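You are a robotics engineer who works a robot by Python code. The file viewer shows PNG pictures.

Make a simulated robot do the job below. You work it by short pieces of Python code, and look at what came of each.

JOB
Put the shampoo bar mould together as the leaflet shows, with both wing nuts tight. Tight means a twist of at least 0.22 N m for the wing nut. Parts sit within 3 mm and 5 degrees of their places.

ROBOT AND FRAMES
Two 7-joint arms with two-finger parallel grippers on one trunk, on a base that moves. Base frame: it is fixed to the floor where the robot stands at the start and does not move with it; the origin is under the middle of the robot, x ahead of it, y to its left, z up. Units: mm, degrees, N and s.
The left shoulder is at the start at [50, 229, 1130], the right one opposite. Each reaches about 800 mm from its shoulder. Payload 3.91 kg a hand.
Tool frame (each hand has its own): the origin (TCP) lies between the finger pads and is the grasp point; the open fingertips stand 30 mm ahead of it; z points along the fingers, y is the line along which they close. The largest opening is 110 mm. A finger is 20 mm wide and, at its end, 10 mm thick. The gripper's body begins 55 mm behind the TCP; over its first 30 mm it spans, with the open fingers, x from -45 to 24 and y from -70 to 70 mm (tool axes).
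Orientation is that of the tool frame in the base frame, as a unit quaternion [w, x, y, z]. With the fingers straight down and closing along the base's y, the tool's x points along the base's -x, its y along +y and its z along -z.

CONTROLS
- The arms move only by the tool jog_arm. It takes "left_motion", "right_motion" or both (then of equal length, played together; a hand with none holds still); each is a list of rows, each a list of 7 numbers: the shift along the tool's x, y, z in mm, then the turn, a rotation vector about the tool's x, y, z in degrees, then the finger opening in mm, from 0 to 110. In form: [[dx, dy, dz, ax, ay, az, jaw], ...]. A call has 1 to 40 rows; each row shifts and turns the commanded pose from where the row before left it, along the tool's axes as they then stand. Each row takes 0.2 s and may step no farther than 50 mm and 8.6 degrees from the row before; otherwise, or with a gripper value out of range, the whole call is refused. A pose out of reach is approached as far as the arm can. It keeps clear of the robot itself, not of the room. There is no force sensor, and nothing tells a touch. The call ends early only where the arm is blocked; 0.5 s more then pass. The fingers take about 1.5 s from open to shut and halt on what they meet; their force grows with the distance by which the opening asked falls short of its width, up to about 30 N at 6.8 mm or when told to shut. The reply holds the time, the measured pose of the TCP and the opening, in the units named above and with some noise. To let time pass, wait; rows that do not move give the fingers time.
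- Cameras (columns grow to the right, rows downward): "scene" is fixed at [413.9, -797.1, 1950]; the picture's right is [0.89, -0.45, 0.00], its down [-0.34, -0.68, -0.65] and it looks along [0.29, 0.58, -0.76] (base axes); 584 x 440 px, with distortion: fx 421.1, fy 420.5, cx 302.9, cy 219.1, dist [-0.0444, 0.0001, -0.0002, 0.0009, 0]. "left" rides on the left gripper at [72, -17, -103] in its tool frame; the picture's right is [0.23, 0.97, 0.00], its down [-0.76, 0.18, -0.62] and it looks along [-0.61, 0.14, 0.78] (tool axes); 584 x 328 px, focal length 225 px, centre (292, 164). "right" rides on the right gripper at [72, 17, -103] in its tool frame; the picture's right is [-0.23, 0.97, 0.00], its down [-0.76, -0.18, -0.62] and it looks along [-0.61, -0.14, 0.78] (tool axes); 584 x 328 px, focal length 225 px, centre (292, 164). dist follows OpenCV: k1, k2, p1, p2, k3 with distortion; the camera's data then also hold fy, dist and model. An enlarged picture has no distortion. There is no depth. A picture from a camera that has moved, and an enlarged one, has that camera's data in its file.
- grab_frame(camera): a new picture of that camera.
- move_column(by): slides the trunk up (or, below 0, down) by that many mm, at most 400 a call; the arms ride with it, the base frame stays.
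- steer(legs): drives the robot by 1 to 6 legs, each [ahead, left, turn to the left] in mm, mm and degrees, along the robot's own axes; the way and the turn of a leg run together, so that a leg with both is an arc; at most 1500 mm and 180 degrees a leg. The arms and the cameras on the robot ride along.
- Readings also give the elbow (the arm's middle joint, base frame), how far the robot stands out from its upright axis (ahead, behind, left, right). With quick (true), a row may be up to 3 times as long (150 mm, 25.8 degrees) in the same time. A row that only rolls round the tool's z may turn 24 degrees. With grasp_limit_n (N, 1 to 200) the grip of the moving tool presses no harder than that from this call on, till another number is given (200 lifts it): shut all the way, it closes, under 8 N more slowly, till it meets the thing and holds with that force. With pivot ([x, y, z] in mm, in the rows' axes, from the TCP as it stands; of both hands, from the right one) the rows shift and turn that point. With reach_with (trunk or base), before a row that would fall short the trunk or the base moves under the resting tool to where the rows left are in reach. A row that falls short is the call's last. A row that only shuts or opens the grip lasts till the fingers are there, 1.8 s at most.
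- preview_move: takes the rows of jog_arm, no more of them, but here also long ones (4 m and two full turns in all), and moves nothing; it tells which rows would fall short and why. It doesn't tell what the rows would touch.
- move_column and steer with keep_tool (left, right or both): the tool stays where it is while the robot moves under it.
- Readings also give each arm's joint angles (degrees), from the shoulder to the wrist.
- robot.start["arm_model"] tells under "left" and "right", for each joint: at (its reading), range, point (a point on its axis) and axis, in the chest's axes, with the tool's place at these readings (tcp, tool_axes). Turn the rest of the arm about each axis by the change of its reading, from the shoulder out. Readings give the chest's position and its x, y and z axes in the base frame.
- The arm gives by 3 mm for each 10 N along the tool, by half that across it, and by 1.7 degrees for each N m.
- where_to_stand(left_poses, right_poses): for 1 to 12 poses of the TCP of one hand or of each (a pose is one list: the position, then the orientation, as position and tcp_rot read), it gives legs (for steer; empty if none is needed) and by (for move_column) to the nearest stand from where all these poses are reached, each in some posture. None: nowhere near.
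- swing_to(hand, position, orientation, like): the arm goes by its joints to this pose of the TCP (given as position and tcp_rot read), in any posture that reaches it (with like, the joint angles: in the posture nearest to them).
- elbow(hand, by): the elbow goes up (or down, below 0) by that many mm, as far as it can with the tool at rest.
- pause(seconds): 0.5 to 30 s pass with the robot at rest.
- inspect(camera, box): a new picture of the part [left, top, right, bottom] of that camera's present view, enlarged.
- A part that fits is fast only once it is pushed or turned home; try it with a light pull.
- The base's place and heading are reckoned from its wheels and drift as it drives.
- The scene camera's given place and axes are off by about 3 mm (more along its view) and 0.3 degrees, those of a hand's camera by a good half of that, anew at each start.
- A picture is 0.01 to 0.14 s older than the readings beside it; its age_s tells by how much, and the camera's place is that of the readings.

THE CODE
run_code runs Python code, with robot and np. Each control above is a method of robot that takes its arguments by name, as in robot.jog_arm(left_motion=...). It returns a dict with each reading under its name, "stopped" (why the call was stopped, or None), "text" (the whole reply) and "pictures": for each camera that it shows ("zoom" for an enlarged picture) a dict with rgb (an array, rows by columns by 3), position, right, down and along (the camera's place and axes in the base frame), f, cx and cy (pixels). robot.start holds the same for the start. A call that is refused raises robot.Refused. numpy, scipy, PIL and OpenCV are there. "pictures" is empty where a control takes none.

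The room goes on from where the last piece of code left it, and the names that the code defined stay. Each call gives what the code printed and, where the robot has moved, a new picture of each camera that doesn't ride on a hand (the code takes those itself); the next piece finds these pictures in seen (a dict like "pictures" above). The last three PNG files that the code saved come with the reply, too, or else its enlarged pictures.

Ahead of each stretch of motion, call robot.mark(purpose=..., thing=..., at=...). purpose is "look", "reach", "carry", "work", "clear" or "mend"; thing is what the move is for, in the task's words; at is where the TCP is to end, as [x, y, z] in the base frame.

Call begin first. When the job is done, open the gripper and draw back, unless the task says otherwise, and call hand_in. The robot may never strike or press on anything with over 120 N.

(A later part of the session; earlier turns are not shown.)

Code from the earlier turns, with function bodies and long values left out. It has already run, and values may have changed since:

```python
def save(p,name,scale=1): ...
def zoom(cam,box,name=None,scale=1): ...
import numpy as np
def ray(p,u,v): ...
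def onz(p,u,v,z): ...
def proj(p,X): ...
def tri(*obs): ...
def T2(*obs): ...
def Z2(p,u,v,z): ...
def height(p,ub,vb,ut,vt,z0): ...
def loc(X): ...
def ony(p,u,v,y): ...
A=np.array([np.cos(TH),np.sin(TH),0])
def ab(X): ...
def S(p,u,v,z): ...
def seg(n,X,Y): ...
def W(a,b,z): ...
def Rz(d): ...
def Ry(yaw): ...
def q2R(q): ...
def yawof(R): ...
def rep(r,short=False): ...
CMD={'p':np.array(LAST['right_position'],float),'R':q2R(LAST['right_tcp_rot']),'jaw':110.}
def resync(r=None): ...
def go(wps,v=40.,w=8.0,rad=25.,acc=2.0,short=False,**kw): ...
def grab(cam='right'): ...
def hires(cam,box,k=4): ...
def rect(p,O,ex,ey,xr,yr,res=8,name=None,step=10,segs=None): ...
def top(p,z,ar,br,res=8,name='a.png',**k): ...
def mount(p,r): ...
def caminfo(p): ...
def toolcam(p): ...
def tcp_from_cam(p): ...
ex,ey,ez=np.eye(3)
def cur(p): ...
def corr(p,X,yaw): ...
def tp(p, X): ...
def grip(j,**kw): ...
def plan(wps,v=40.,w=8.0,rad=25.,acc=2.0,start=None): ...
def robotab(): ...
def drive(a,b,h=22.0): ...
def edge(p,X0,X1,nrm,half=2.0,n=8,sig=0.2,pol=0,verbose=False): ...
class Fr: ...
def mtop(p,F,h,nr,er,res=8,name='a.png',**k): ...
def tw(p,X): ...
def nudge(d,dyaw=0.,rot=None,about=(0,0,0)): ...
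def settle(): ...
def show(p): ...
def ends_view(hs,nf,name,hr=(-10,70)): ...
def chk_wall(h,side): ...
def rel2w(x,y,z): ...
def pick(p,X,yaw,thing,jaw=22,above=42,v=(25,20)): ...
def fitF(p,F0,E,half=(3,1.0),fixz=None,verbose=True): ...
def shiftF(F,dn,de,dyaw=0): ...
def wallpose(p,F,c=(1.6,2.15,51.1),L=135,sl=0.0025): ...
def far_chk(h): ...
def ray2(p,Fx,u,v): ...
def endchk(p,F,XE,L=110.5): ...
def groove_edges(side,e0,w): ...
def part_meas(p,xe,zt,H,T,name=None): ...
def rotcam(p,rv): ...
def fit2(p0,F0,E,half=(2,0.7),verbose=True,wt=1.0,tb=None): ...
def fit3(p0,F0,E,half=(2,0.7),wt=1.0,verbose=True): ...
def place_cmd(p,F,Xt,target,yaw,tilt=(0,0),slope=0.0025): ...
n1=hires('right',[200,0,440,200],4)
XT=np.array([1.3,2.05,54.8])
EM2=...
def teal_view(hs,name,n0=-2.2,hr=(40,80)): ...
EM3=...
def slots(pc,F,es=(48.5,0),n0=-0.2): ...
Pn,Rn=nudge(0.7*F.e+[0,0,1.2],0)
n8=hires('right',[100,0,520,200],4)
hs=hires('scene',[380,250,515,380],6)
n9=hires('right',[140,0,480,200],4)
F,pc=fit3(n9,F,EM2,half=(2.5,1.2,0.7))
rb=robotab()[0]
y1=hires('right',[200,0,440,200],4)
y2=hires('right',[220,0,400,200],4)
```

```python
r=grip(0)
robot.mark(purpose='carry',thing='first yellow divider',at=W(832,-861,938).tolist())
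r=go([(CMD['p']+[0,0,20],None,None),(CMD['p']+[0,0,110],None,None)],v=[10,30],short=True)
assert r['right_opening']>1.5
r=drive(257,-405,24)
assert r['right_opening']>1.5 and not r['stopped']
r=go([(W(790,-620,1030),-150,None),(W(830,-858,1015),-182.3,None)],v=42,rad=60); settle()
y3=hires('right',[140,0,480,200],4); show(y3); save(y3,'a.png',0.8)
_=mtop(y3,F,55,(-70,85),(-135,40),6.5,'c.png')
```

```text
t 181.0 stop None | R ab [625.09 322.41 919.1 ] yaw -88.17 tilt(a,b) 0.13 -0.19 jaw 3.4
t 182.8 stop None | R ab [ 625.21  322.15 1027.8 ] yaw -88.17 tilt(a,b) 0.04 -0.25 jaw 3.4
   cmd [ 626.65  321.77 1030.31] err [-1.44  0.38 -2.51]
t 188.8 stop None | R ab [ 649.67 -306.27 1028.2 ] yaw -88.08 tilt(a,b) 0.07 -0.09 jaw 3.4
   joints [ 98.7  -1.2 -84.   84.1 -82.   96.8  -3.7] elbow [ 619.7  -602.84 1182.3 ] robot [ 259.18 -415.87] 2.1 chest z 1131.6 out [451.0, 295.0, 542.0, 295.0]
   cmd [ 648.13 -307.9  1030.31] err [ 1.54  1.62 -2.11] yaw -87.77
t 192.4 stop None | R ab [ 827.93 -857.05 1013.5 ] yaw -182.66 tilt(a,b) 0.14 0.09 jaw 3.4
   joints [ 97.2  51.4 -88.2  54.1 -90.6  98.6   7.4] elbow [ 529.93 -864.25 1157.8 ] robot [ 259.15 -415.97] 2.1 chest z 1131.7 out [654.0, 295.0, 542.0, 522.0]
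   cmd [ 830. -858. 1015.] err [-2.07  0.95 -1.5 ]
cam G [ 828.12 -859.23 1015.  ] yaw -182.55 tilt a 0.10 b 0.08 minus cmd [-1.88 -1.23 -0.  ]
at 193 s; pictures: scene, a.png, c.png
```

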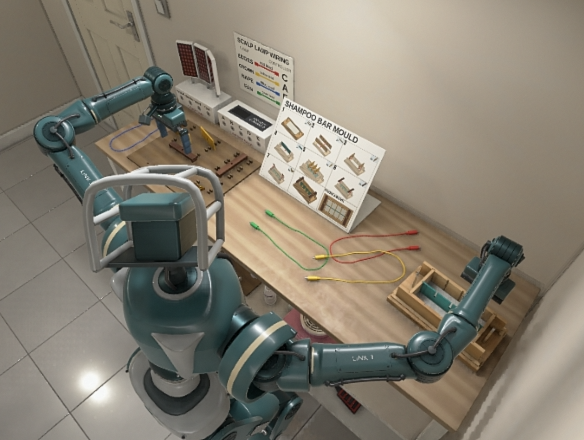

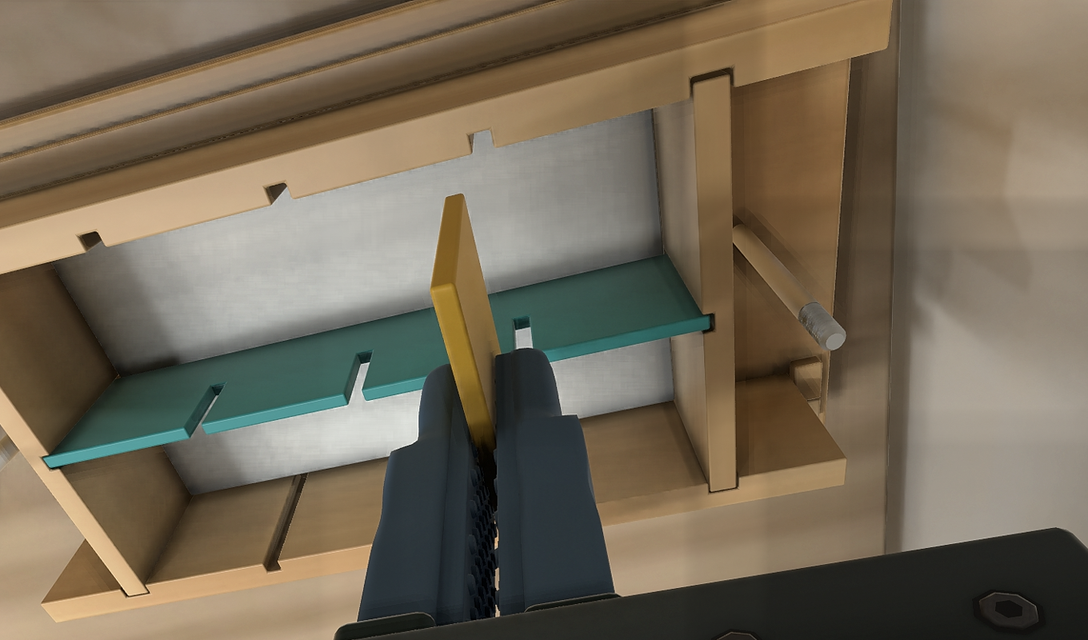

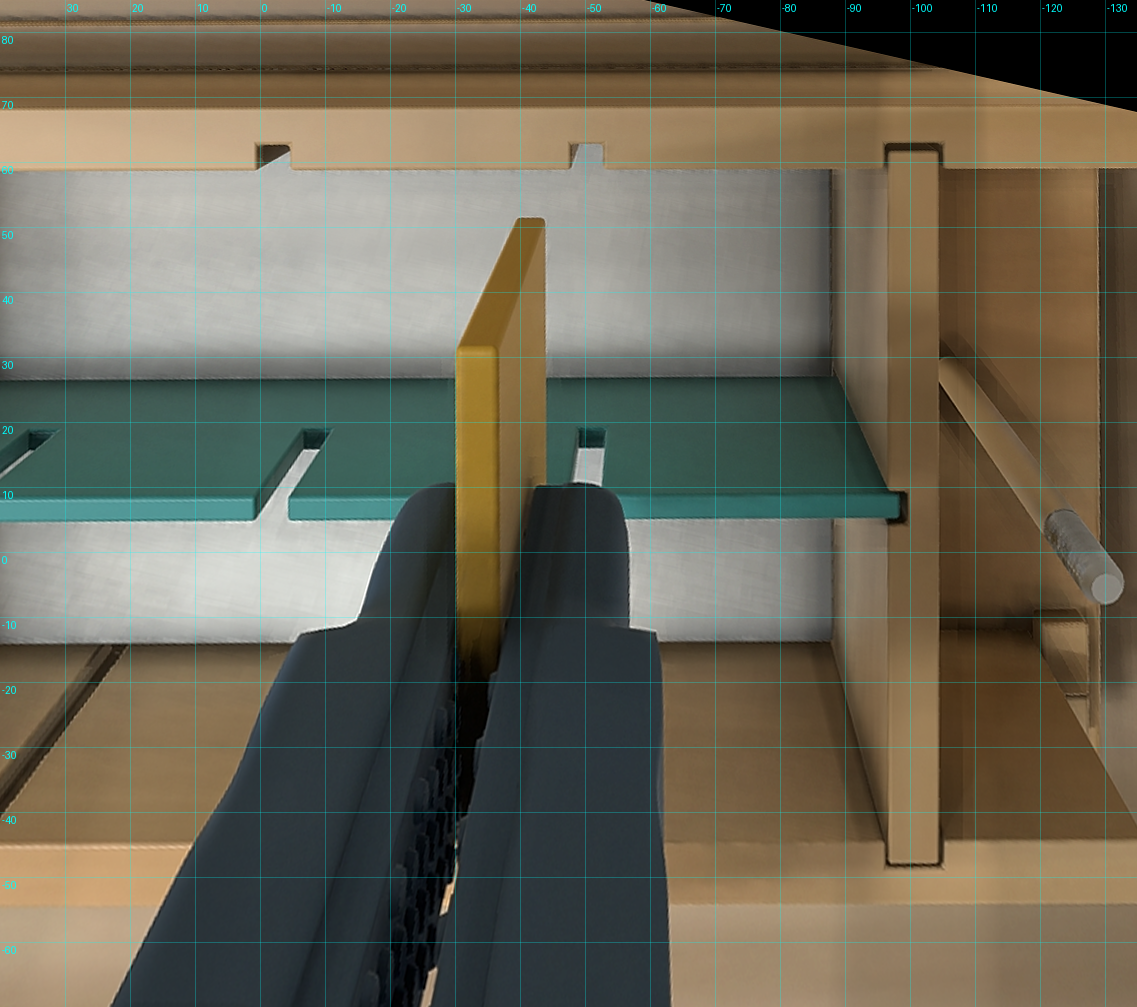

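```python
F=shiftF(F,7.0,-1.8,0.3)
def EY(e0,skip=(),near=True):
    E=[]
    for a_,b_ in ((-90,-53),(-44,-5),(5,44),(53,90)):
        if -75<(a_+b_)/2-e0<85: E.append(((52.3,a_,55),(52.3,b_,55),(1,0,0),0))
    for g in (-48.5,0,48.5):
        if g not in skip and -60<g-e0<60: E+=groove_edges(1,g,5)
    if e0-(-99)<60: E+=groove_edges(1,-99,9)
    if 99-e0<60: E+=groove_edges(1,99,9)
    if near:
        E.append(((-52.3,e0+56,55),(-52.3,e0+85,55),(1,0,0),0) if e0<10 else ((-52.3,e0-85,55),(-52.3,e0-56,55),(1,0,0),0))
        E.append(((-52.3,e0-42,55),(-52.3,e0-30,55),(1,0,0),0))
    return E
F,pc=fit3(y3,F,EY(-48.5)+[((-62.3,-130,55),(-62.3,-70,55),(1,0,0),0)]+groove_edges(-1,48.5,5),half=(1.5,0.7))
part_meas(y3,36.8,2.0,49.3,4,'b.png')
```

```text
Fr(814.11,-816.46,-2.787,882.88) tilt [-0.19 -0.43] res rms 0.06 worst [(11, 0.2), (4, 0.5), (3, -0.24)]
top y0 [-0.65  0.45] bot y1 [4.12 4.15] top end [37.81 36.13] bot end [36.78 36.78]
at 193 s; pictures: b.png
```

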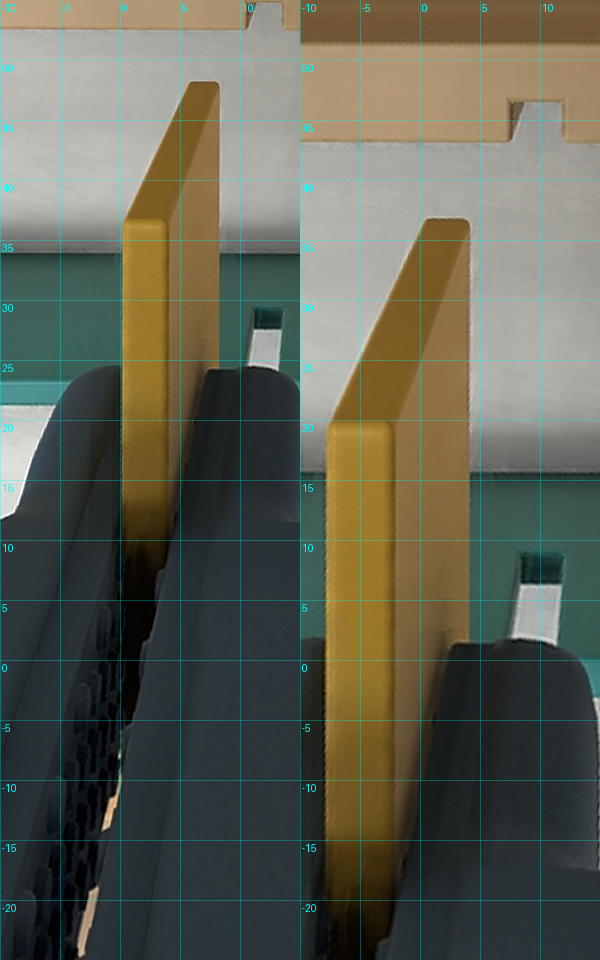

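```python
XY=(36.8,2.2,51.3)
def to_hover(pc,F,XY,e0,thing):
    Pn,Rn=place_cmd(pc,F,XY,(55.0,e0+0.1,58.5),-180,tilt=(0.1,-0.1))
    robot.mark(purpose='carry',thing=thing,at=(Pn-[0,0,53]).tolist())
    r=go([(Pn+[0,0,12],Rn,None),(Pn,None,None)],v=[15,8],rad=10,short=True); settle()
def ychk(F,XY,e0,skip=(),name='b.png'):
    h=hires('right',[140,0,480,200],4); show(h)
    F,pc=fit3(h,F,EY(e0,skip),half=(2.3,1.2,0.7)); a_,b_=endchk(pc,F,XY)
    mtop(pc,F,55,(35,65),(e0-35,e0+35),14,name,step=5)
    return F,pc,a_,b_
to_hover(pc,F,XY,-48.5,'first yellow divider')
F,pc,fa,ne=ychk(F,XY,-48.5)
```

```text
shift [  3.87  -6.19 -22.59] dyaw -0.09 rot(a,b) [-0.18  0.  ]
t 194.1 stop None | R ab [ 831.51 -863.68  993.3 ] yaw -182.55 tilt(a,b) 0.01 -0.47 jaw 3.4
   cmd [ 833.57 -864.15  992.4 ] err [-2.07  0.47  0.9 ]
cam G [ 832.61 -866.03  992.96] yaw -182.55 tilt a -0.01 b -0.49 minus cmd [-0.97 -1.88  0.56]
Fr(815.14,-816.26,-2.861,882.44) tilt [-0.19 -0.31] res rms 0.05 worst [(10, -0.21), (4, 0.58), (3, -0.19)]
far end [ 55.21 -49.49  59.38] near end [-55.28 -49.81  59.95]
at 195 s; pictures: scene, b.png
```

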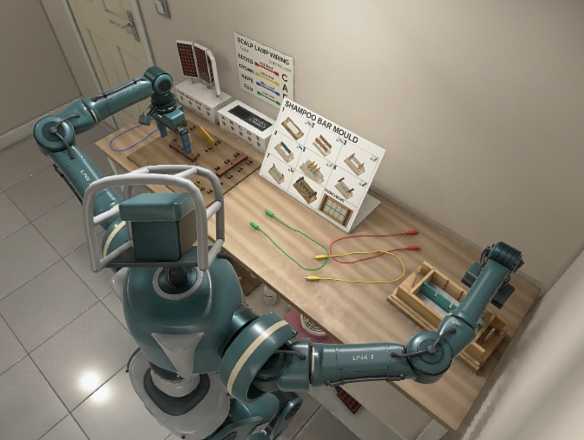

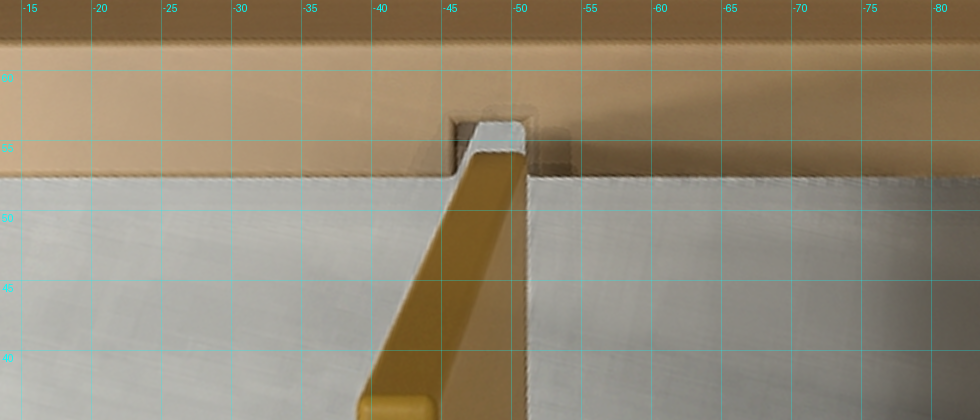

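```python
Pn,Rn=nudge(-0.2*F.n+0.5*F.e+[0,0,-2.2],0,rot=0.15*A,about=XY)
r=go([(Pn,Rn,None)],v=3,short=True); settle()
F,pc,fa,ne=ychk(F,XY,-48.5)
```

```text
t 195.4 stop None | R ab [ 830.81 -862.75  990.7 ] yaw -182.55 tilt(a,b) 0.01 -0.47 jaw 3.4
   cmd [ 833.4  -863.77  990.21] err [-2.59  1.03  0.49]
cam G [ 832.26 -865.08  990.24] yaw -182.55 tilt a -0.01 b -0.53 minus cmd [-1.14 -1.31  0.03]
Fr(815.57,-815.87,-2.848,881.98) tilt [-0.2  -0.32] res rms 0.07 worst [(8, 1.03), (10, -0.23), (10, 0.16)]
far end [ 54.38 -49.04  57.13] near end [-56.12 -49.33  57.71]
at 196 s; pictures: scene, b.png
```

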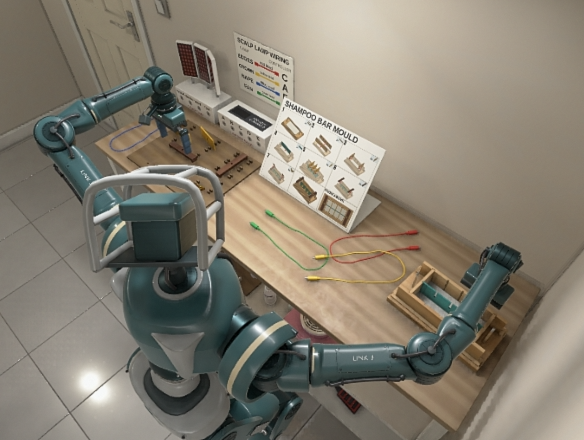

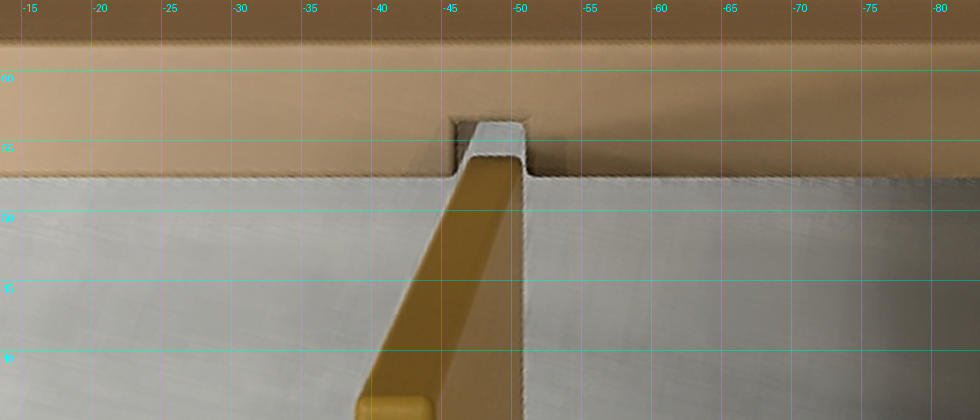

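```python
Pn,Rn=nudge(0.5*F.n+0.65*F.e+[0,0,-0.3],0)
r=go([(Pn,Rn,None)],v=3,short=True); settle()
F,pc,fa,ne=ychk(F,XY,-48.5)
```

```text
t 196.6 stop None | R ab [ 830.7  -861.95  989.7 ] yaw -182.55 tilt(a,b) 0.01 -0.47 jaw 3.4
   cmd [ 833.93 -863.15  989.91] err [-3.23  1.2  -0.21]
cam G [ 832.7  -864.37  989.46] yaw -182.52 tilt a 0.03 b -0.63 minus cmd [-1.23 -1.22 -0.45]
Fr(815.16,-815.84,-2.851,881.38) tilt [-0.16 -0.37] res rms 0.07 worst [(10, -0.3), (4, -0.41), (10, 0.14)]
far end [ 55.11 -48.28  57.  ] near end [-55.38 -48.63  57.59]
at 197 s; pictures: scene, b.png
```

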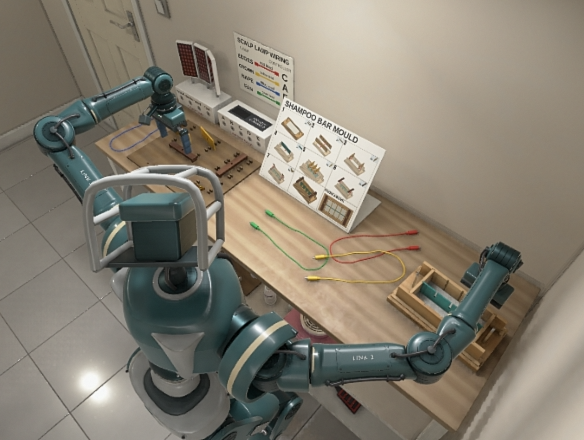

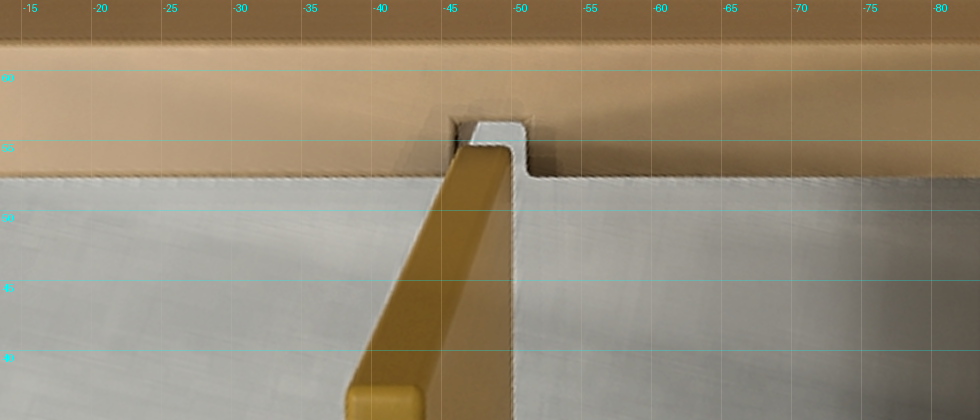

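```python
r=go([(CMD['p']+[0,0,-7],None,None)],v=2.5,short=True); settle()
F,pc,fa,ne=ychk(F,XY,-48.5,skip=(-48.5,))
```

```text
t 198.3 stop None | R ab [ 831.33 -862.53  982.  ] yaw -182.55 tilt(a,b) 0.01 -0.47 jaw 3.4
   cmd [ 833.93 -863.15  982.91] err [-2.6   0.62 -0.91]
cam G [ 832.4  -865.35  983.57] yaw -182.54 tilt a 0.04 b -0.60 minus cmd [-1.53 -2.21  0.66]
Fr(814.37,-816.62,-2.867,882.67) tilt [-0.19 -0.35] res rms 0.06 worst [(7, -0.52), (7, 0.34), (8, -0.12)]
far end [ 55.67 -48.52  49.82] near end [-54.83 -48.87  50.37]
at 199 s; pictures: scene, b.png
```

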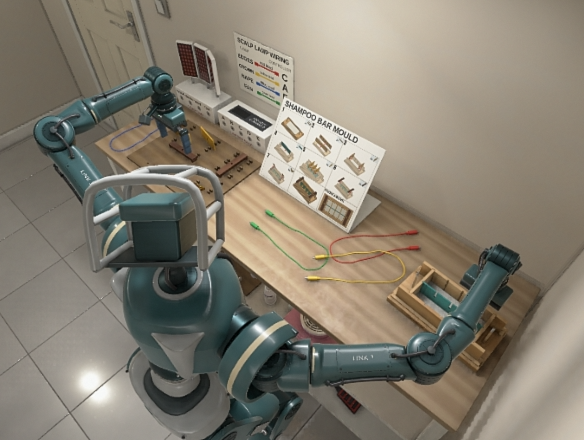

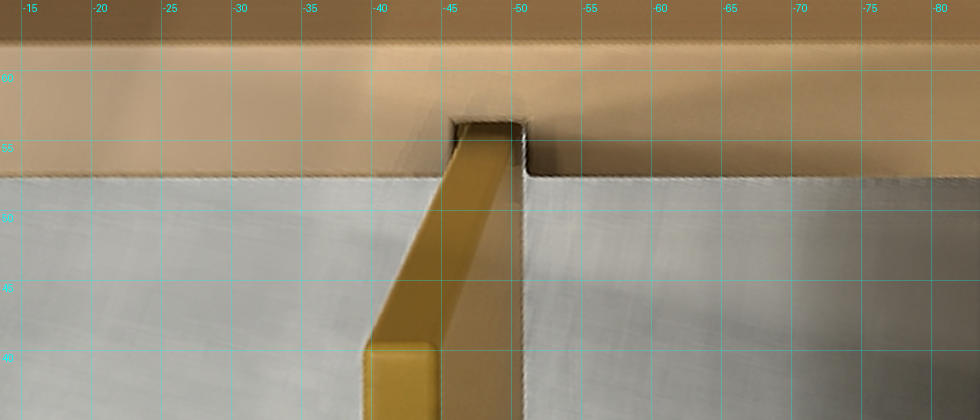

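```python
r=go([(CMD['p']+[0,0,-16.5]-0.35*F.n,None,None)],v=6,short=True); settle()
def ychk2(F,XY,e0,name='b.png'):
    h=hires('right',[140,0,480,200],4); show(h)
    E=EY(e0,(e0,),near=False)+[((-2.25,e0+s*26,54.7),(-2.25,e0+s*43,54.7),(1,0,0),0) for s in (1,-1)]
    E2=[x for x in EY(e0,(e0,),near=False)]
    F,pc=fit3(h,F,E2,half=(2.3,1.2,0.7),wt=3); a_,b_=endchk(pc,F,XY)
    print('centre n %.2f e %.2f'%tuple((a_+b_)[:2]/2),'teal near edge',[(-2.25+edge(pc,F(*x[0]),F(*x[1]),F.n,1.2)[:2]).round(2) for x in E[-2:]])
    mtop(pc,F,55,(-15,65),(e0-55,e0+55),9,name,step=5)
    return F,pc,a_,b_
F,pc,fa,ne=ychk2(F,XY,-48.5)
```

```text
t 200.1 stop None | R ab [ 832.24 -862.68  965.9 ] yaw -182.55 tilt(a,b) 0.01 -0.47 jaw 3.4
   cmd [ 833.58 -863.13  966.41] err [-1.35  0.45 -0.51]
cam G [ 832.84 -864.86  966.81] yaw -182.50 tilt a 0.01 b -0.55 minus cmd [-0.74 -1.73  0.41]
Fr(814.75,-816.03,-2.831,882.29) tilt [-0.2  -0.39] res rms 0.04 worst [(3, -0.17), (6, 0.12), (2, 0.07)]
far end [ 55.57 -48.59  33.45] near end [-54.93 -48.95  34.13]
centre n 0.32 e -48.77 teal near edge [array([-2.21, -2.26]), array([-2.12, -2.14])]
at 201 s; pictures: scene, b.png
```

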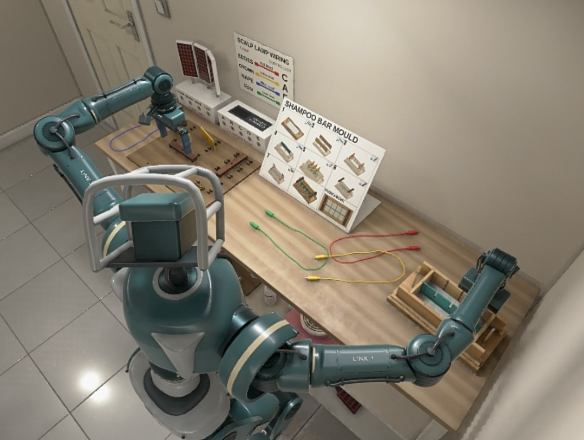

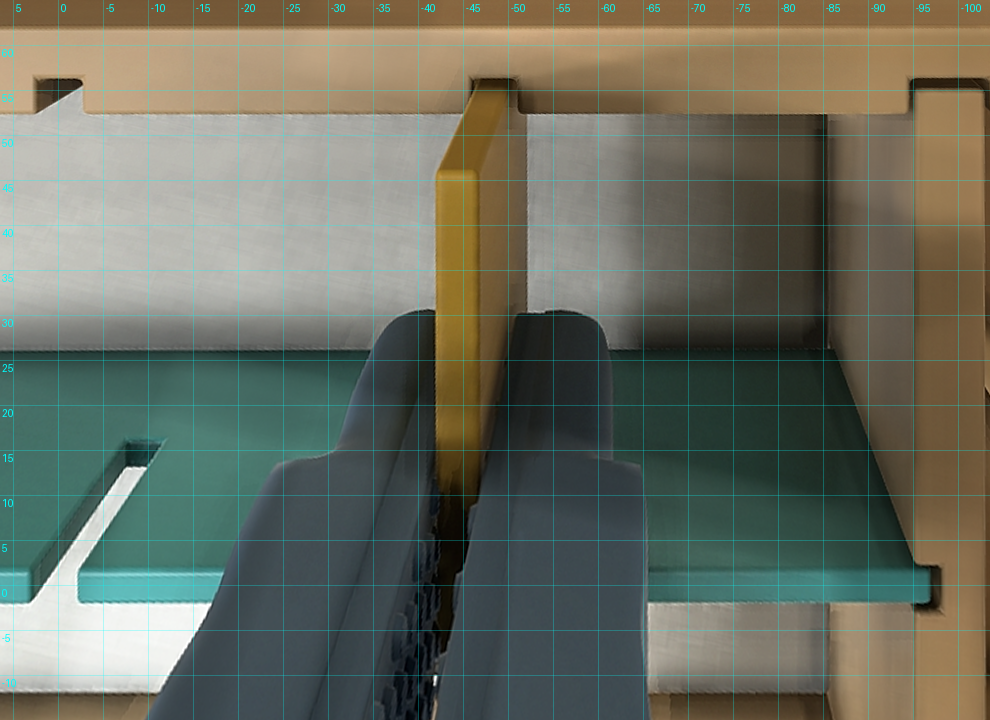

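```python
Pn,Rn=nudge(-0.3*F.n+0.3*F.e+[0,0,-1.0],0)
r=go([(Pn,Rn,None),(Pn+[0,0,-7.5],None,None)],v=[1.0,2.5],rad=0.1,short=True); settle()
F,pc,fa,ne=ychk2(F,XY,-48.5)
```

```text
t 202.3 stop None | R ab [ 830.64 -862.9   958.6 ] yaw -182.42 tilt(a,b) 0.14 0.09 jaw 3.4
   cmd [ 833.3  -862.82  957.91] err [-2.66 -0.08  0.69]
cam G [ 832.78 -865.66  959.23] yaw -182.52 tilt a 0.14 b 0.02 minus cmd [-0.52 -2.85  1.33]
Fr(815.67,-816.52,-2.872,882.98) tilt [-0.2  -0.39] res rms 0.06 worst [(5, -0.5), (6, 0.18), (2, -0.09)]
far end [ 54.73 -48.42  25.24] near end [-55.76 -48.83  25.72]
centre n -0.51 e -48.62 teal near edge [array([-2.6 , -2.56]), array([-2.5 , -2.55])]
at 203 s; pictures: scene, b.png
```

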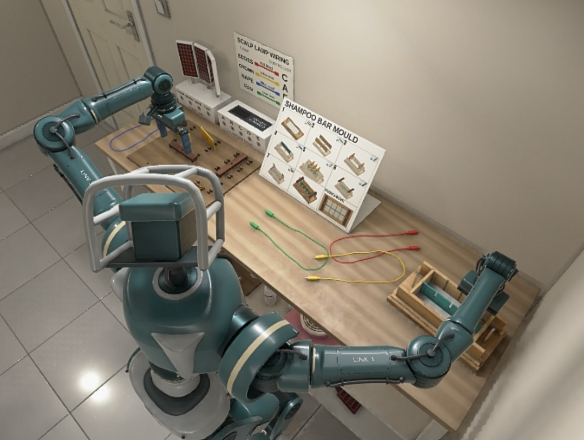

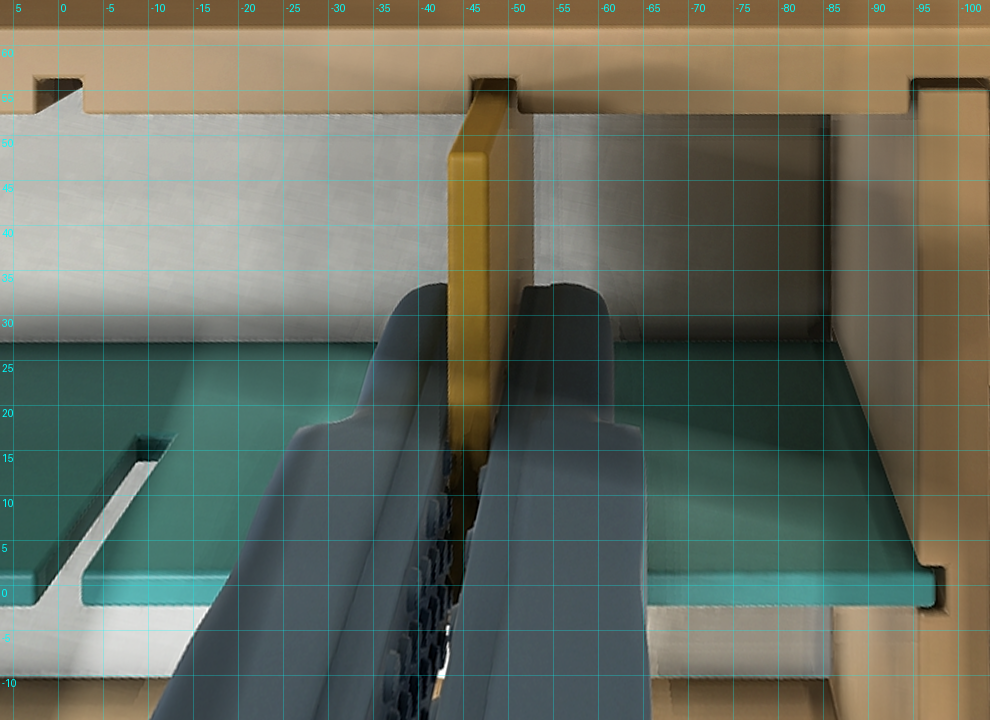

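```python
r=go([(CMD['p']+[0,0,-15],None,None),(CMD['p']+[0,0,-22.0],None,None)],v=[6,3],rad=0.1,short=True); settle()
F,pc,fa,ne=ychk2(F,XY,-48.5)
```

```text
t 204.4 stop None | R ab [ 831.64 -862.55  939.2 ] yaw -182.55 tilt(a,b) -0.14 -0.09 jaw 3.4
   cmd [ 833.3  -862.82  935.91] err [-1.65  0.27  3.29]
cam G [ 832.74 -865.3   940.16] yaw -182.48 tilt a -0.20 b 0.02 minus cmd [-0.56 -2.49  4.25]
Fr(815.43,-816.05,-2.898,882.43) tilt [-0.2  -0.39] res rms 0.10 worst [(2, 0.5), (5, -0.38), (2, -0.23)]
far end [ 54.66 -48.48   6.5 ] near end [-55.84 -49.01   7.64]
centre n -0.59 e -48.75 teal near edge [array([-2.21, -2.62]), array([-2.47, -2.47])]
at 205 s; pictures: scene, b.png
```

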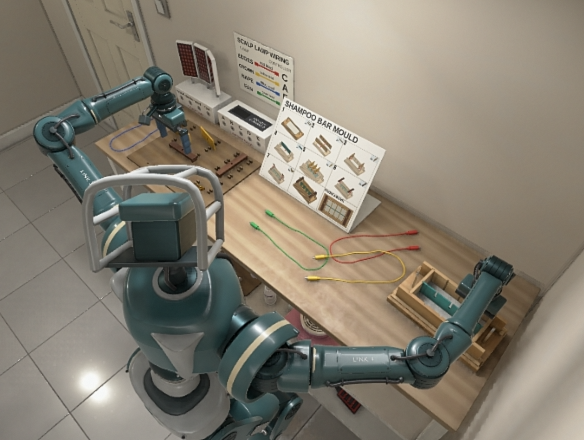

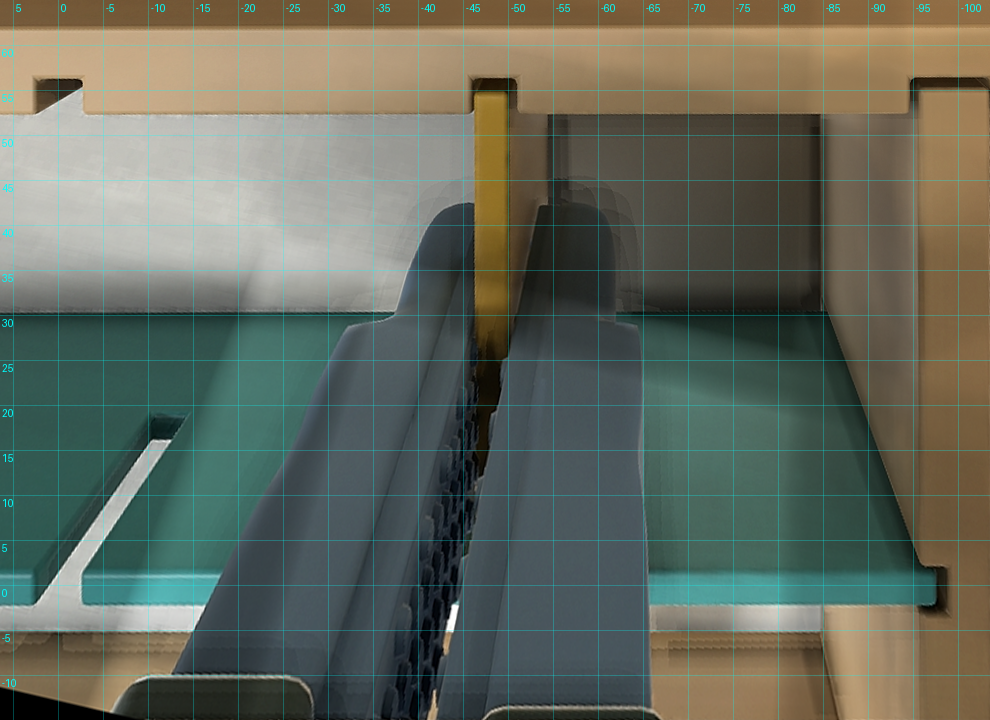

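```python
robot.mark(purpose='clear',thing='first yellow divider',at=(CMD['p']+[0,0,75]).tolist())
r=grip(20)
r=go([(CMD['p']+[0,0,75],None,None)],v=25,short=True)
y9=hires('right',[140,0,480,200],4); save(y9,'c.png',0.8)
p1,p2=ab(onz(n1,872,268,916)),ab(onz(n1,716,709,916)); print(p1,p2,np.linalg.norm(p1-p2))
u=(p1-p2)/np.linalg.norm(p1-p2); g=p1-35.2*u; print(g,-np.degrees(np.arctan2(u[0],u[1])))
g=g+[-8,3,0]
rb=robotab()[0]
robot.mark(purpose='reach',thing='second yellow divider',at=W(g[0],g[1],919).tolist())
r=go([(W(815,-700,1005),-160,None),(W(835,rb[1]-45,990),-100.5,None)],v=45,rad=60)
r=drive(230,g[1]+20,24.1); settle()
y1=hires('right',[200,0,440,200],4); show(y1); save(y1,'a.png')
_=top(y1,916,(770,870),(215,365),7,'b.png')
```

```text
t 205.7 stop None | R ab [ 831.72 -861.82  936.5 ] yaw -182.55 tilt(a,b) 0.18 -0.27 jaw 20.4
t 207.0 stop None | R ab [ 830.06 -862.45 1011.  ] yaw -182.55 tilt(a,b) 0.29 -0.30 jaw 20.4
   cmd [ 833.3  -862.82 1010.91] err [-3.23  0.37  0.09]
[835.56 329.78 916.  ] [813.6  221.83 916.  ] 110.16171249247432
[828.55 295.29 916.  ] -11.49860939282478
t 210.3 stop None | R ab [ 834.16 -461.49  988.8 ] yaw -100.80 tilt(a,b) 0.16 -0.05 jaw 20.4
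   joints [ 94.6  11.9 -88.4  58.8 -87.6  94.4 -30.1] elbow [ 622.16 -670.16 1154.8 ] robot [ 259.15 -415.97] 2.1 chest z 1128.9 out [635.0, 295.0, 542.0, 337.0]
   cmd [ 835.   -460.97  990.  ] err [-0.84 -0.52 -1.2 ]
t 216.9 stop None | R ab [812.64 278.35 989.5 ] yaw -100.39 tilt(a,b) 0.06 -0.10 jaw 20.4
   joints [ 94.6  11.7 -88.4  58.5 -87.6  94.5 -30.3] elbow [ 602.73   64.19 1154.8 ] robot [231.15 325.19] 2.6 chest z 1128.0 out [635.0, 295.0, 543.0, 335.0]
   cmd [811.23 278.66 990.  ] err [ 1.42 -0.32 -0.5 ] yaw -100.10
cam G [814.16 279.16 989.55] yaw -100.34 tilt a -0.05 b -0.03 minus cmd [ 2.93  0.5  -0.45]
at 217 s; pictures: scene, c.png, a.png, b.png
```

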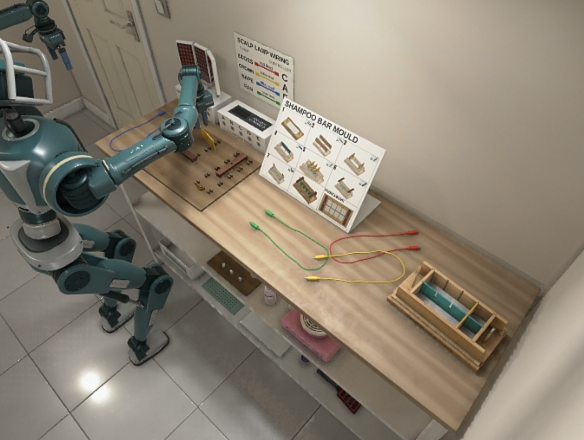

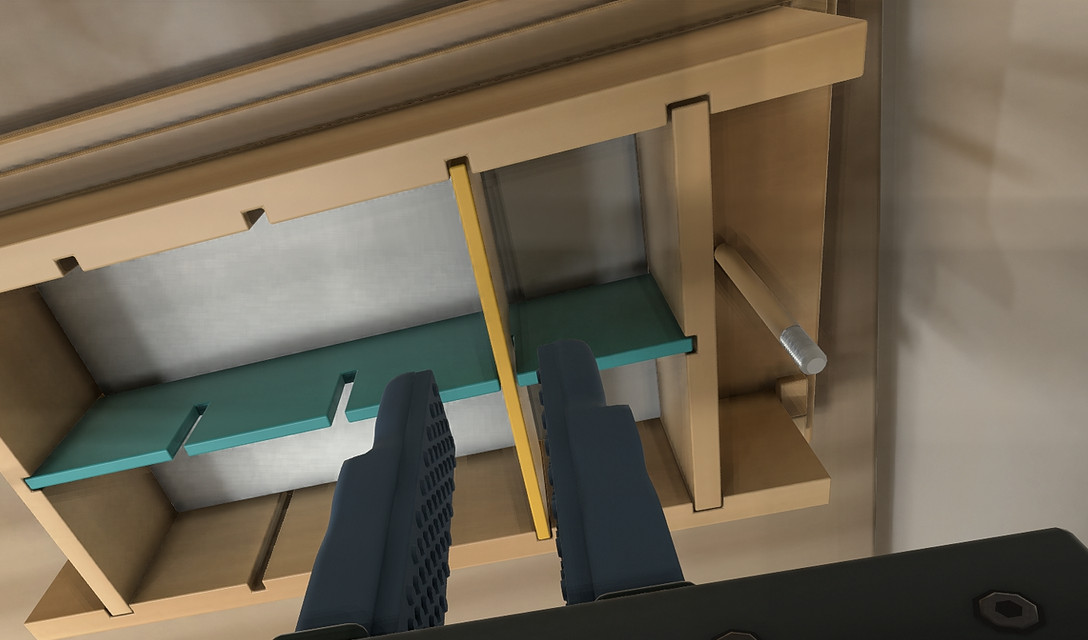

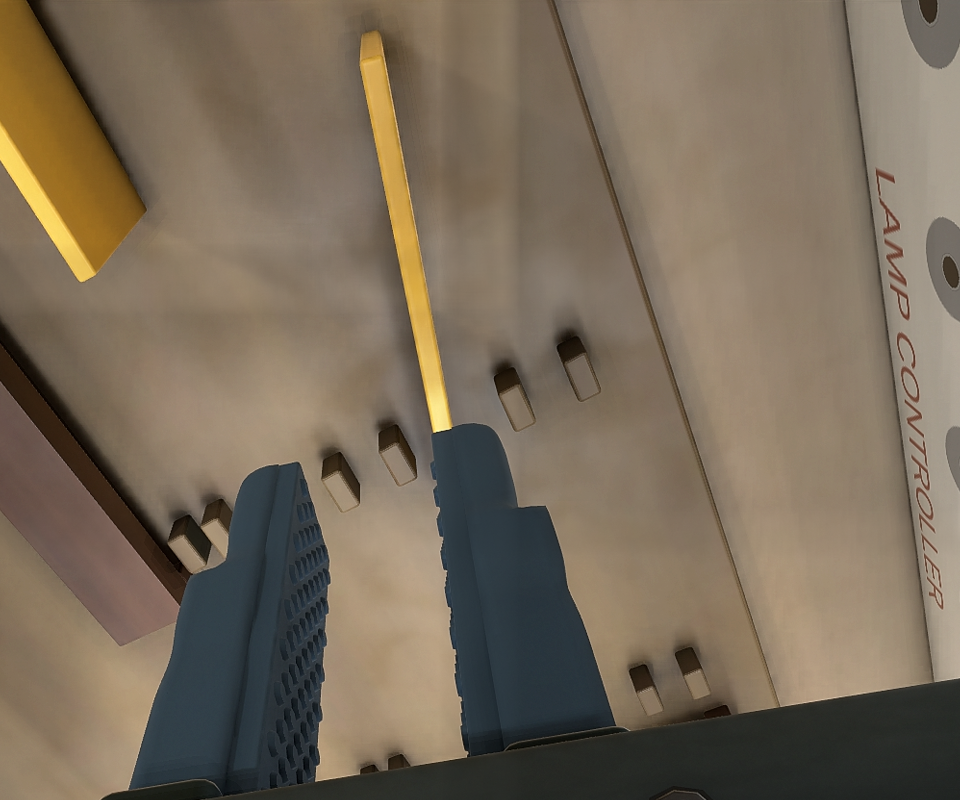

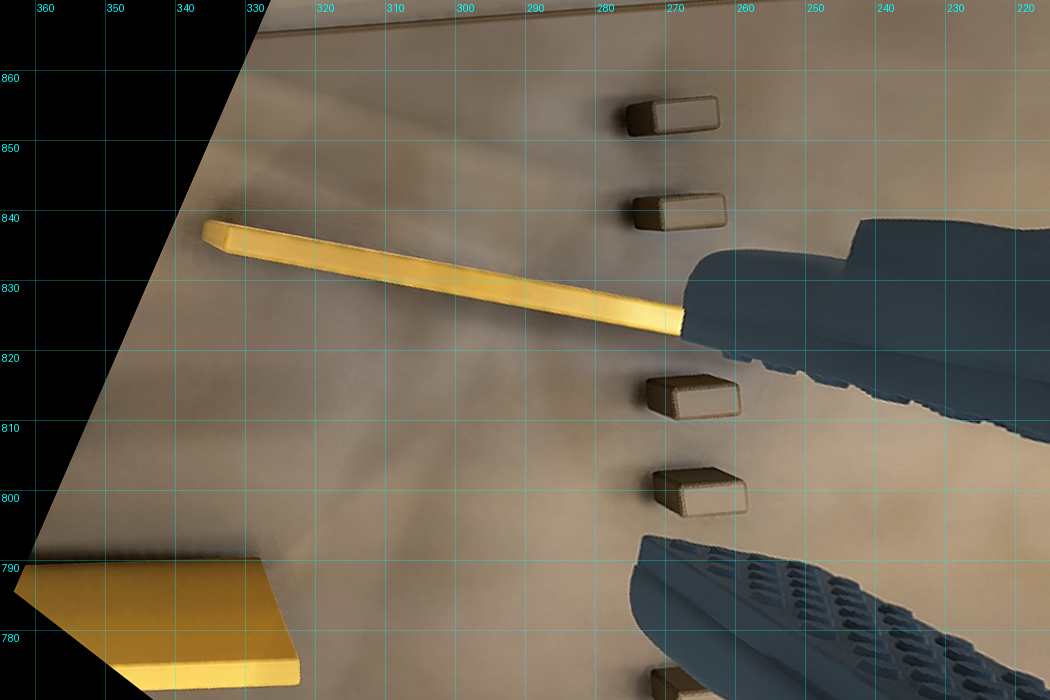

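```python
r=pick(y1,W(829.5,297.8,918.5),-100.2,'second yellow divider',20,above=45,v=(25,18))
y2=hires('right',[220,0,400,200],4); show(y2)
_=rect(toolcam(y2),np.array([0,0,2.5]),ey,ex,(-25,25),(-25,60),8,'b.png',step=5)
```

```text
t 219.1 stop None | R ab [827.23 296.83 917.8 ] yaw -100.39 tilt(a,b) 0.06 -0.10 jaw 20.4
   cmd [826.57 297.3  918.95] err [ 0.66 -0.47 -1.15]
cam G [829.65 296.49 918.11] yaw -100.47 tilt a 0.04 b -0.02 minus cmd [ 3.08 -0.81 -0.83]
at 219 s; pictures: scene, b.png
```

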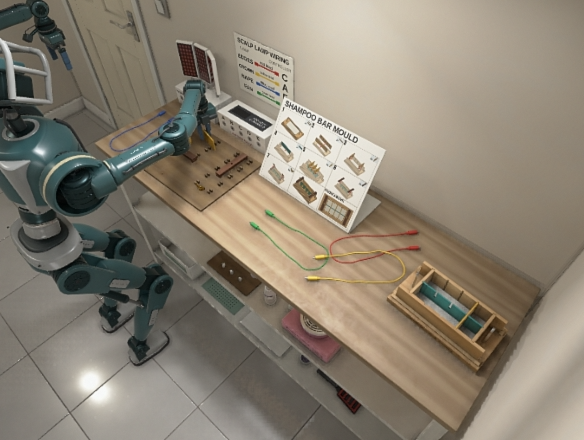

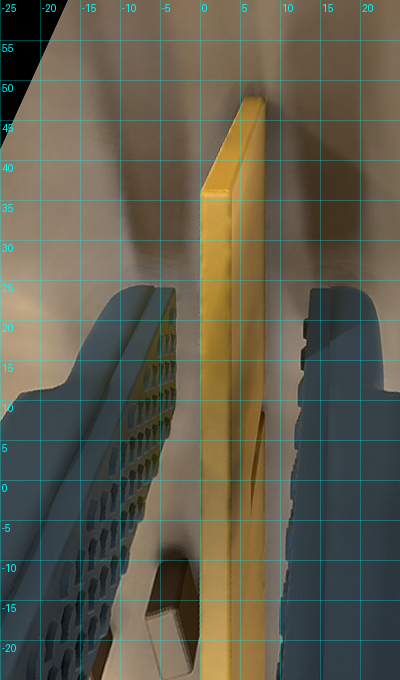

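```python
r=grip(0)
robot.mark(purpose='carry',thing='second yellow divider',at=W(840,-818,938).tolist())
r=go([(CMD['p']+[0,0,20],None,None),(CMD['p']+[0,0,110],None,None)],v=[10,30],short=True)
assert r['right_opening']>1.5
r=drive(262,-360,24.6)
assert r['right_opening']>1.5 and not r['stopped']
r=go([(W(850,-640,1030),-155,None),(W(839,-818,1015),-182.3,None)],v=42,rad=60); settle()
y3=hires('right',[140,0,480,200],4); show(y3)
_=mtop(y3,F,55,(-70,85),(-90,90),6.5,'c.png')
part_meas(y3,36.6,2.0,49.8,4,'b.png')
```

```text
t 219.8 stop None | R ab [827.17 296.96 917.7 ] yaw -100.39 tilt(a,b) 0.00 0.00 jaw 3.1
t 221.7 stop None | R ab [ 827.53  297.03 1026.8 ] yaw -100.39 tilt(a,b) 0.06 -0.10 jaw 3.1
   cmd [ 826.57  297.3  1028.95] err [ 0.96 -0.27 -2.15]
t 227.9 stop None | R ab [ 859.89 -378.59 1026.4 ] yaw -99.91 tilt(a,b) 0.16 -0.04 jaw 3.1
   joints [ 98.1   4.5 -87.3  45.9 -86.6  98.  -35.3] elbow [ 632.46 -574.99 1174.8 ] robot [ 267.9 -360.4] 3.0 chest z 1129.8 out [652.0, 295.0, 542.0, 298.0]
   cmd [ 858.23 -377.27 1028.95] err [ 1.66 -1.32 -2.55] yaw -99.35
t 231.1 stop None | R ab [ 836.33 -817.31 1012.4 ] yaw -182.66 tilt(a,b) 0.00 0.00 jaw 3.1
   joints [ 97.3  53.3 -87.7  52.7 -91.5  99.2   5. ] elbow [ 538.79 -810.02 1157.9 ] robot [ 267.84 -360.27] 3.0 chest z 1129.8 out [644.0, 295.0, 542.0, 547.0]
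   cmd [ 839. -818. 1015.] err [-2.67  0.69 -2.6 ]
cam G [ 837.28 -820.05 1013.14] yaw -182.56 tilt a -0.01 b 0.10 minus cmd [-1.72 -2.05 -1.86]
top y0 [-0.66  0.13] bot y1 [3.96 4.  ] top end [36.14 36.16] bot end [36.14 36.14]
at 232 s; pictures: scene, c.png, b.png
```

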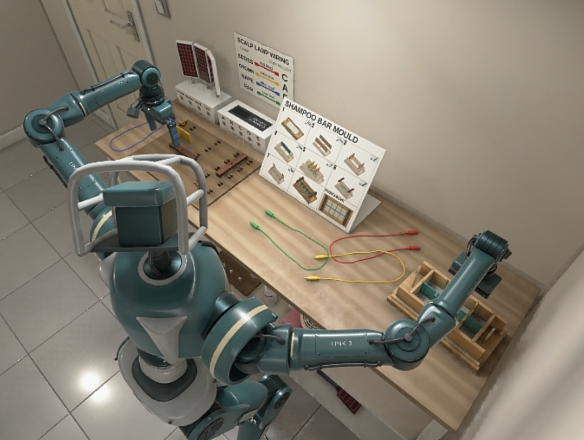

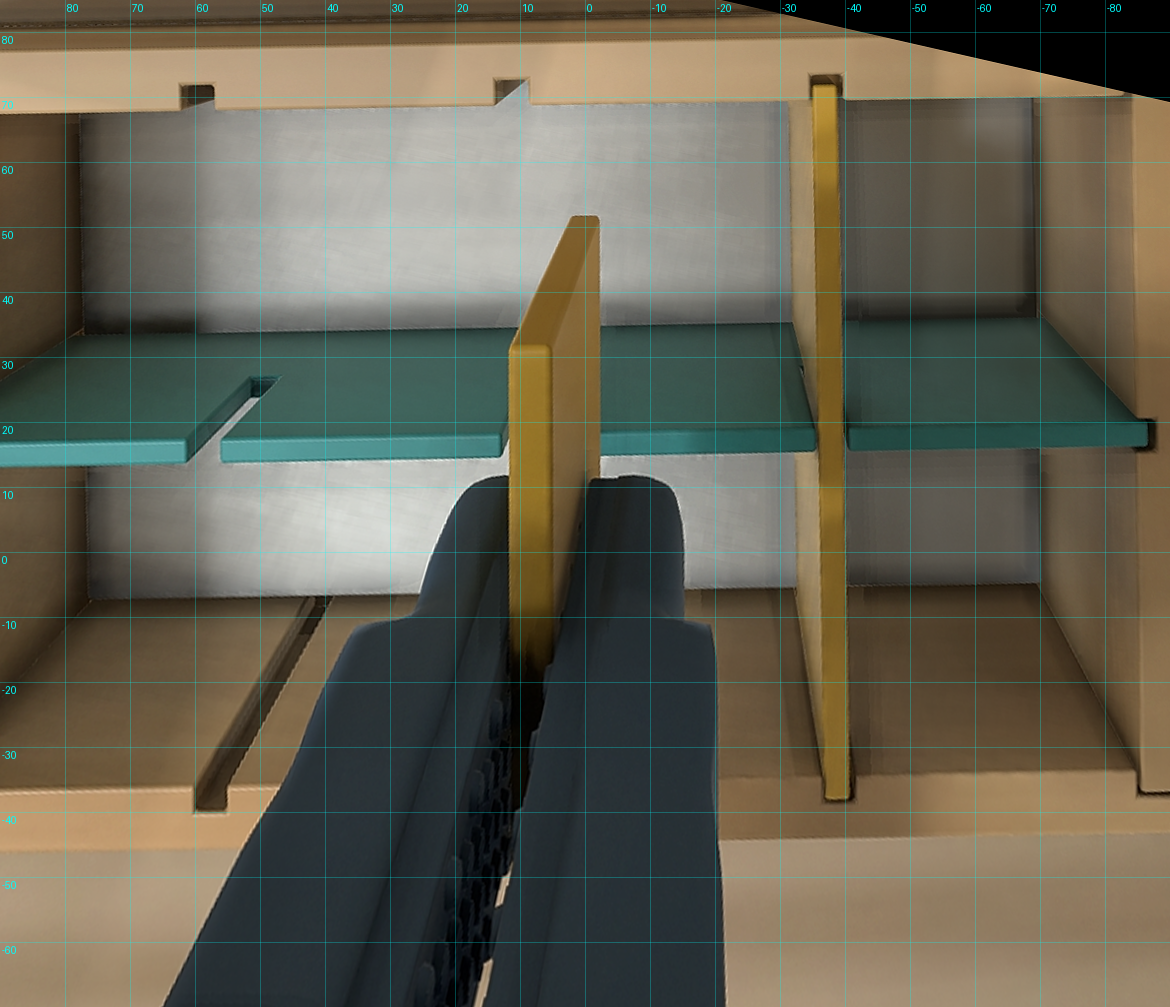

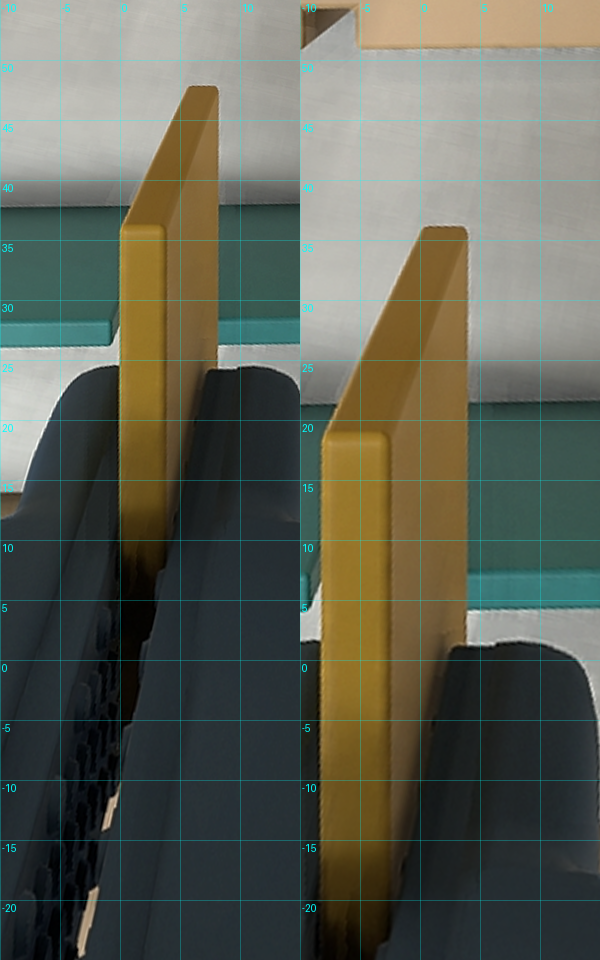

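```python
F=shiftF(F,17.0,10.6,0.85)
F,pc=fit3(y3,F,EY(0)+[((-62.3,-80,55),(-62.3,-35,55),(1,0,0),0)]+groove_edges(-1,48.5,5),half=(1.5,0.7))
XY=(36.15,2.05,51.8)
def to_hover(pc,F,XY,e0,thing,h=57.5,n=54.85):
    Pn,Rn=place_cmd(pc,F,XY,(n,e0,h),-180,tilt=(0.1,0.1))
    robot.mark(purpose='carry',thing=thing,at=(Pn-[0,0,52]).tolist())
    r=go([(Pn+[0,0,12],Rn,None),(Pn,None,None)],v=[15,8],rad=10,short=True); settle()
to_hover(pc,F,XY,0,'second yellow divider')
F,pc,fa,ne=ychk(F,XY,0)
```

```text
Fr(831.18,-807.00,-1.962,882.15) tilt [-0.18 -0.36] res rms 0.07 worst [(5, 0.59), (12, 0.41), (11, -0.2)]
shift [ 13.82  13.34 -21.87] dyaw 0.74 rot(a,b) [ 0.   -0.11]
t 232.9 stop None | R ab [ 850.74 -806.2   990.8 ] yaw -181.96 tilt(a,b) 0.11 -0.02 jaw 3.1
   cmd [ 853.13 -805.61  993.07] err [-2.39 -0.59 -2.27]
cam G [ 851.35 -808.52  991.7 ] yaw -182.06 tilt a -0.07 b 0.05 minus cmd [-1.79 -2.91 -1.36]
Fr(831.66,-807.29,-2.021,882.69) tilt [-0.15 -0.3 ] res rms 0.06 worst [(11, -0.32), (6, -0.21), (7, 0.62)]
far end [54.3  -0.67 57.33] near end [-56.18  -0.32  58.04]
at 233 s; pictures: scene, b.png
```

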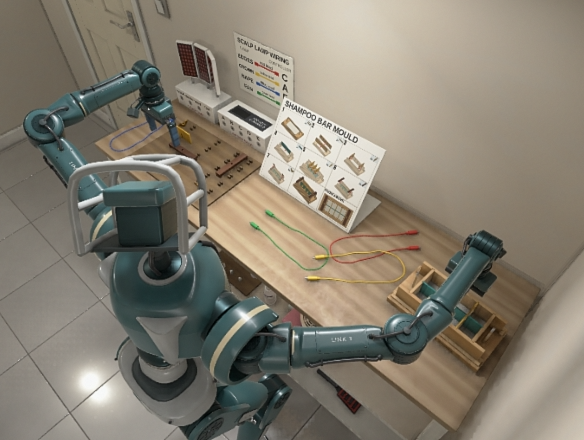

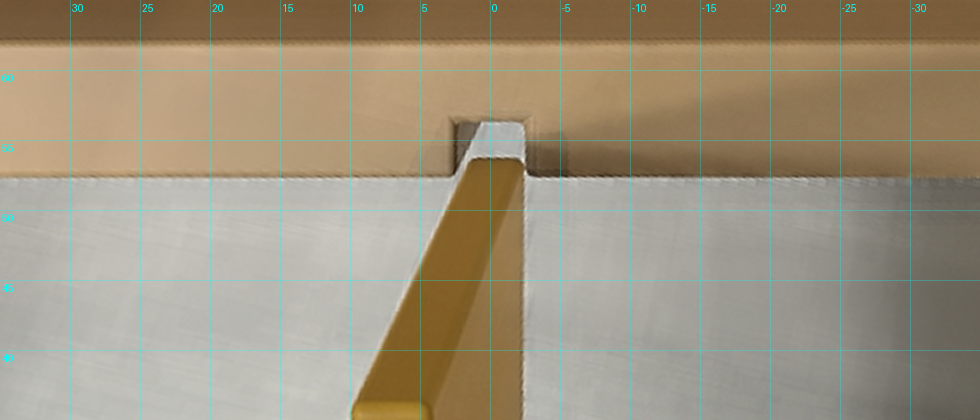

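```python
Pn,Rn=nudge(0.35*F.n+0.5*F.e+[0,0,-0.4],0)
r=go([(Pn,Rn,None),(Pn+[0,0,-6.0],None,None)],v=[0.5,2.5],rad=0.1,short=True); settle()
F,pc,fa,ne=ychk(F,XY,0,skip=(0,))
```

```text
t 234.8 stop None | R ab [ 852.04 -805.64  985.5 ] yaw -181.96 tilt(a,b) 0.11 -0.02 jaw 3.1
   cmd [ 853.5  -805.12  986.67] err [-1.46 -0.52 -1.17]
cam G [ 852.19 -806.4   985.69] yaw -182.15 tilt a -0.03 b 0.14 minus cmd [-1.31 -1.27 -0.98]
Fr(831.75,-805.72,-2.108,882.66) tilt [-0.18 -0.29] res rms 0.08 worst [(8, -0.46), (9, -0.18), (8, 0.16)]
far end [55.11 -0.07 51.34] near end [-55.39   0.29  51.97]
at 235 s; pictures: scene, b.png
```

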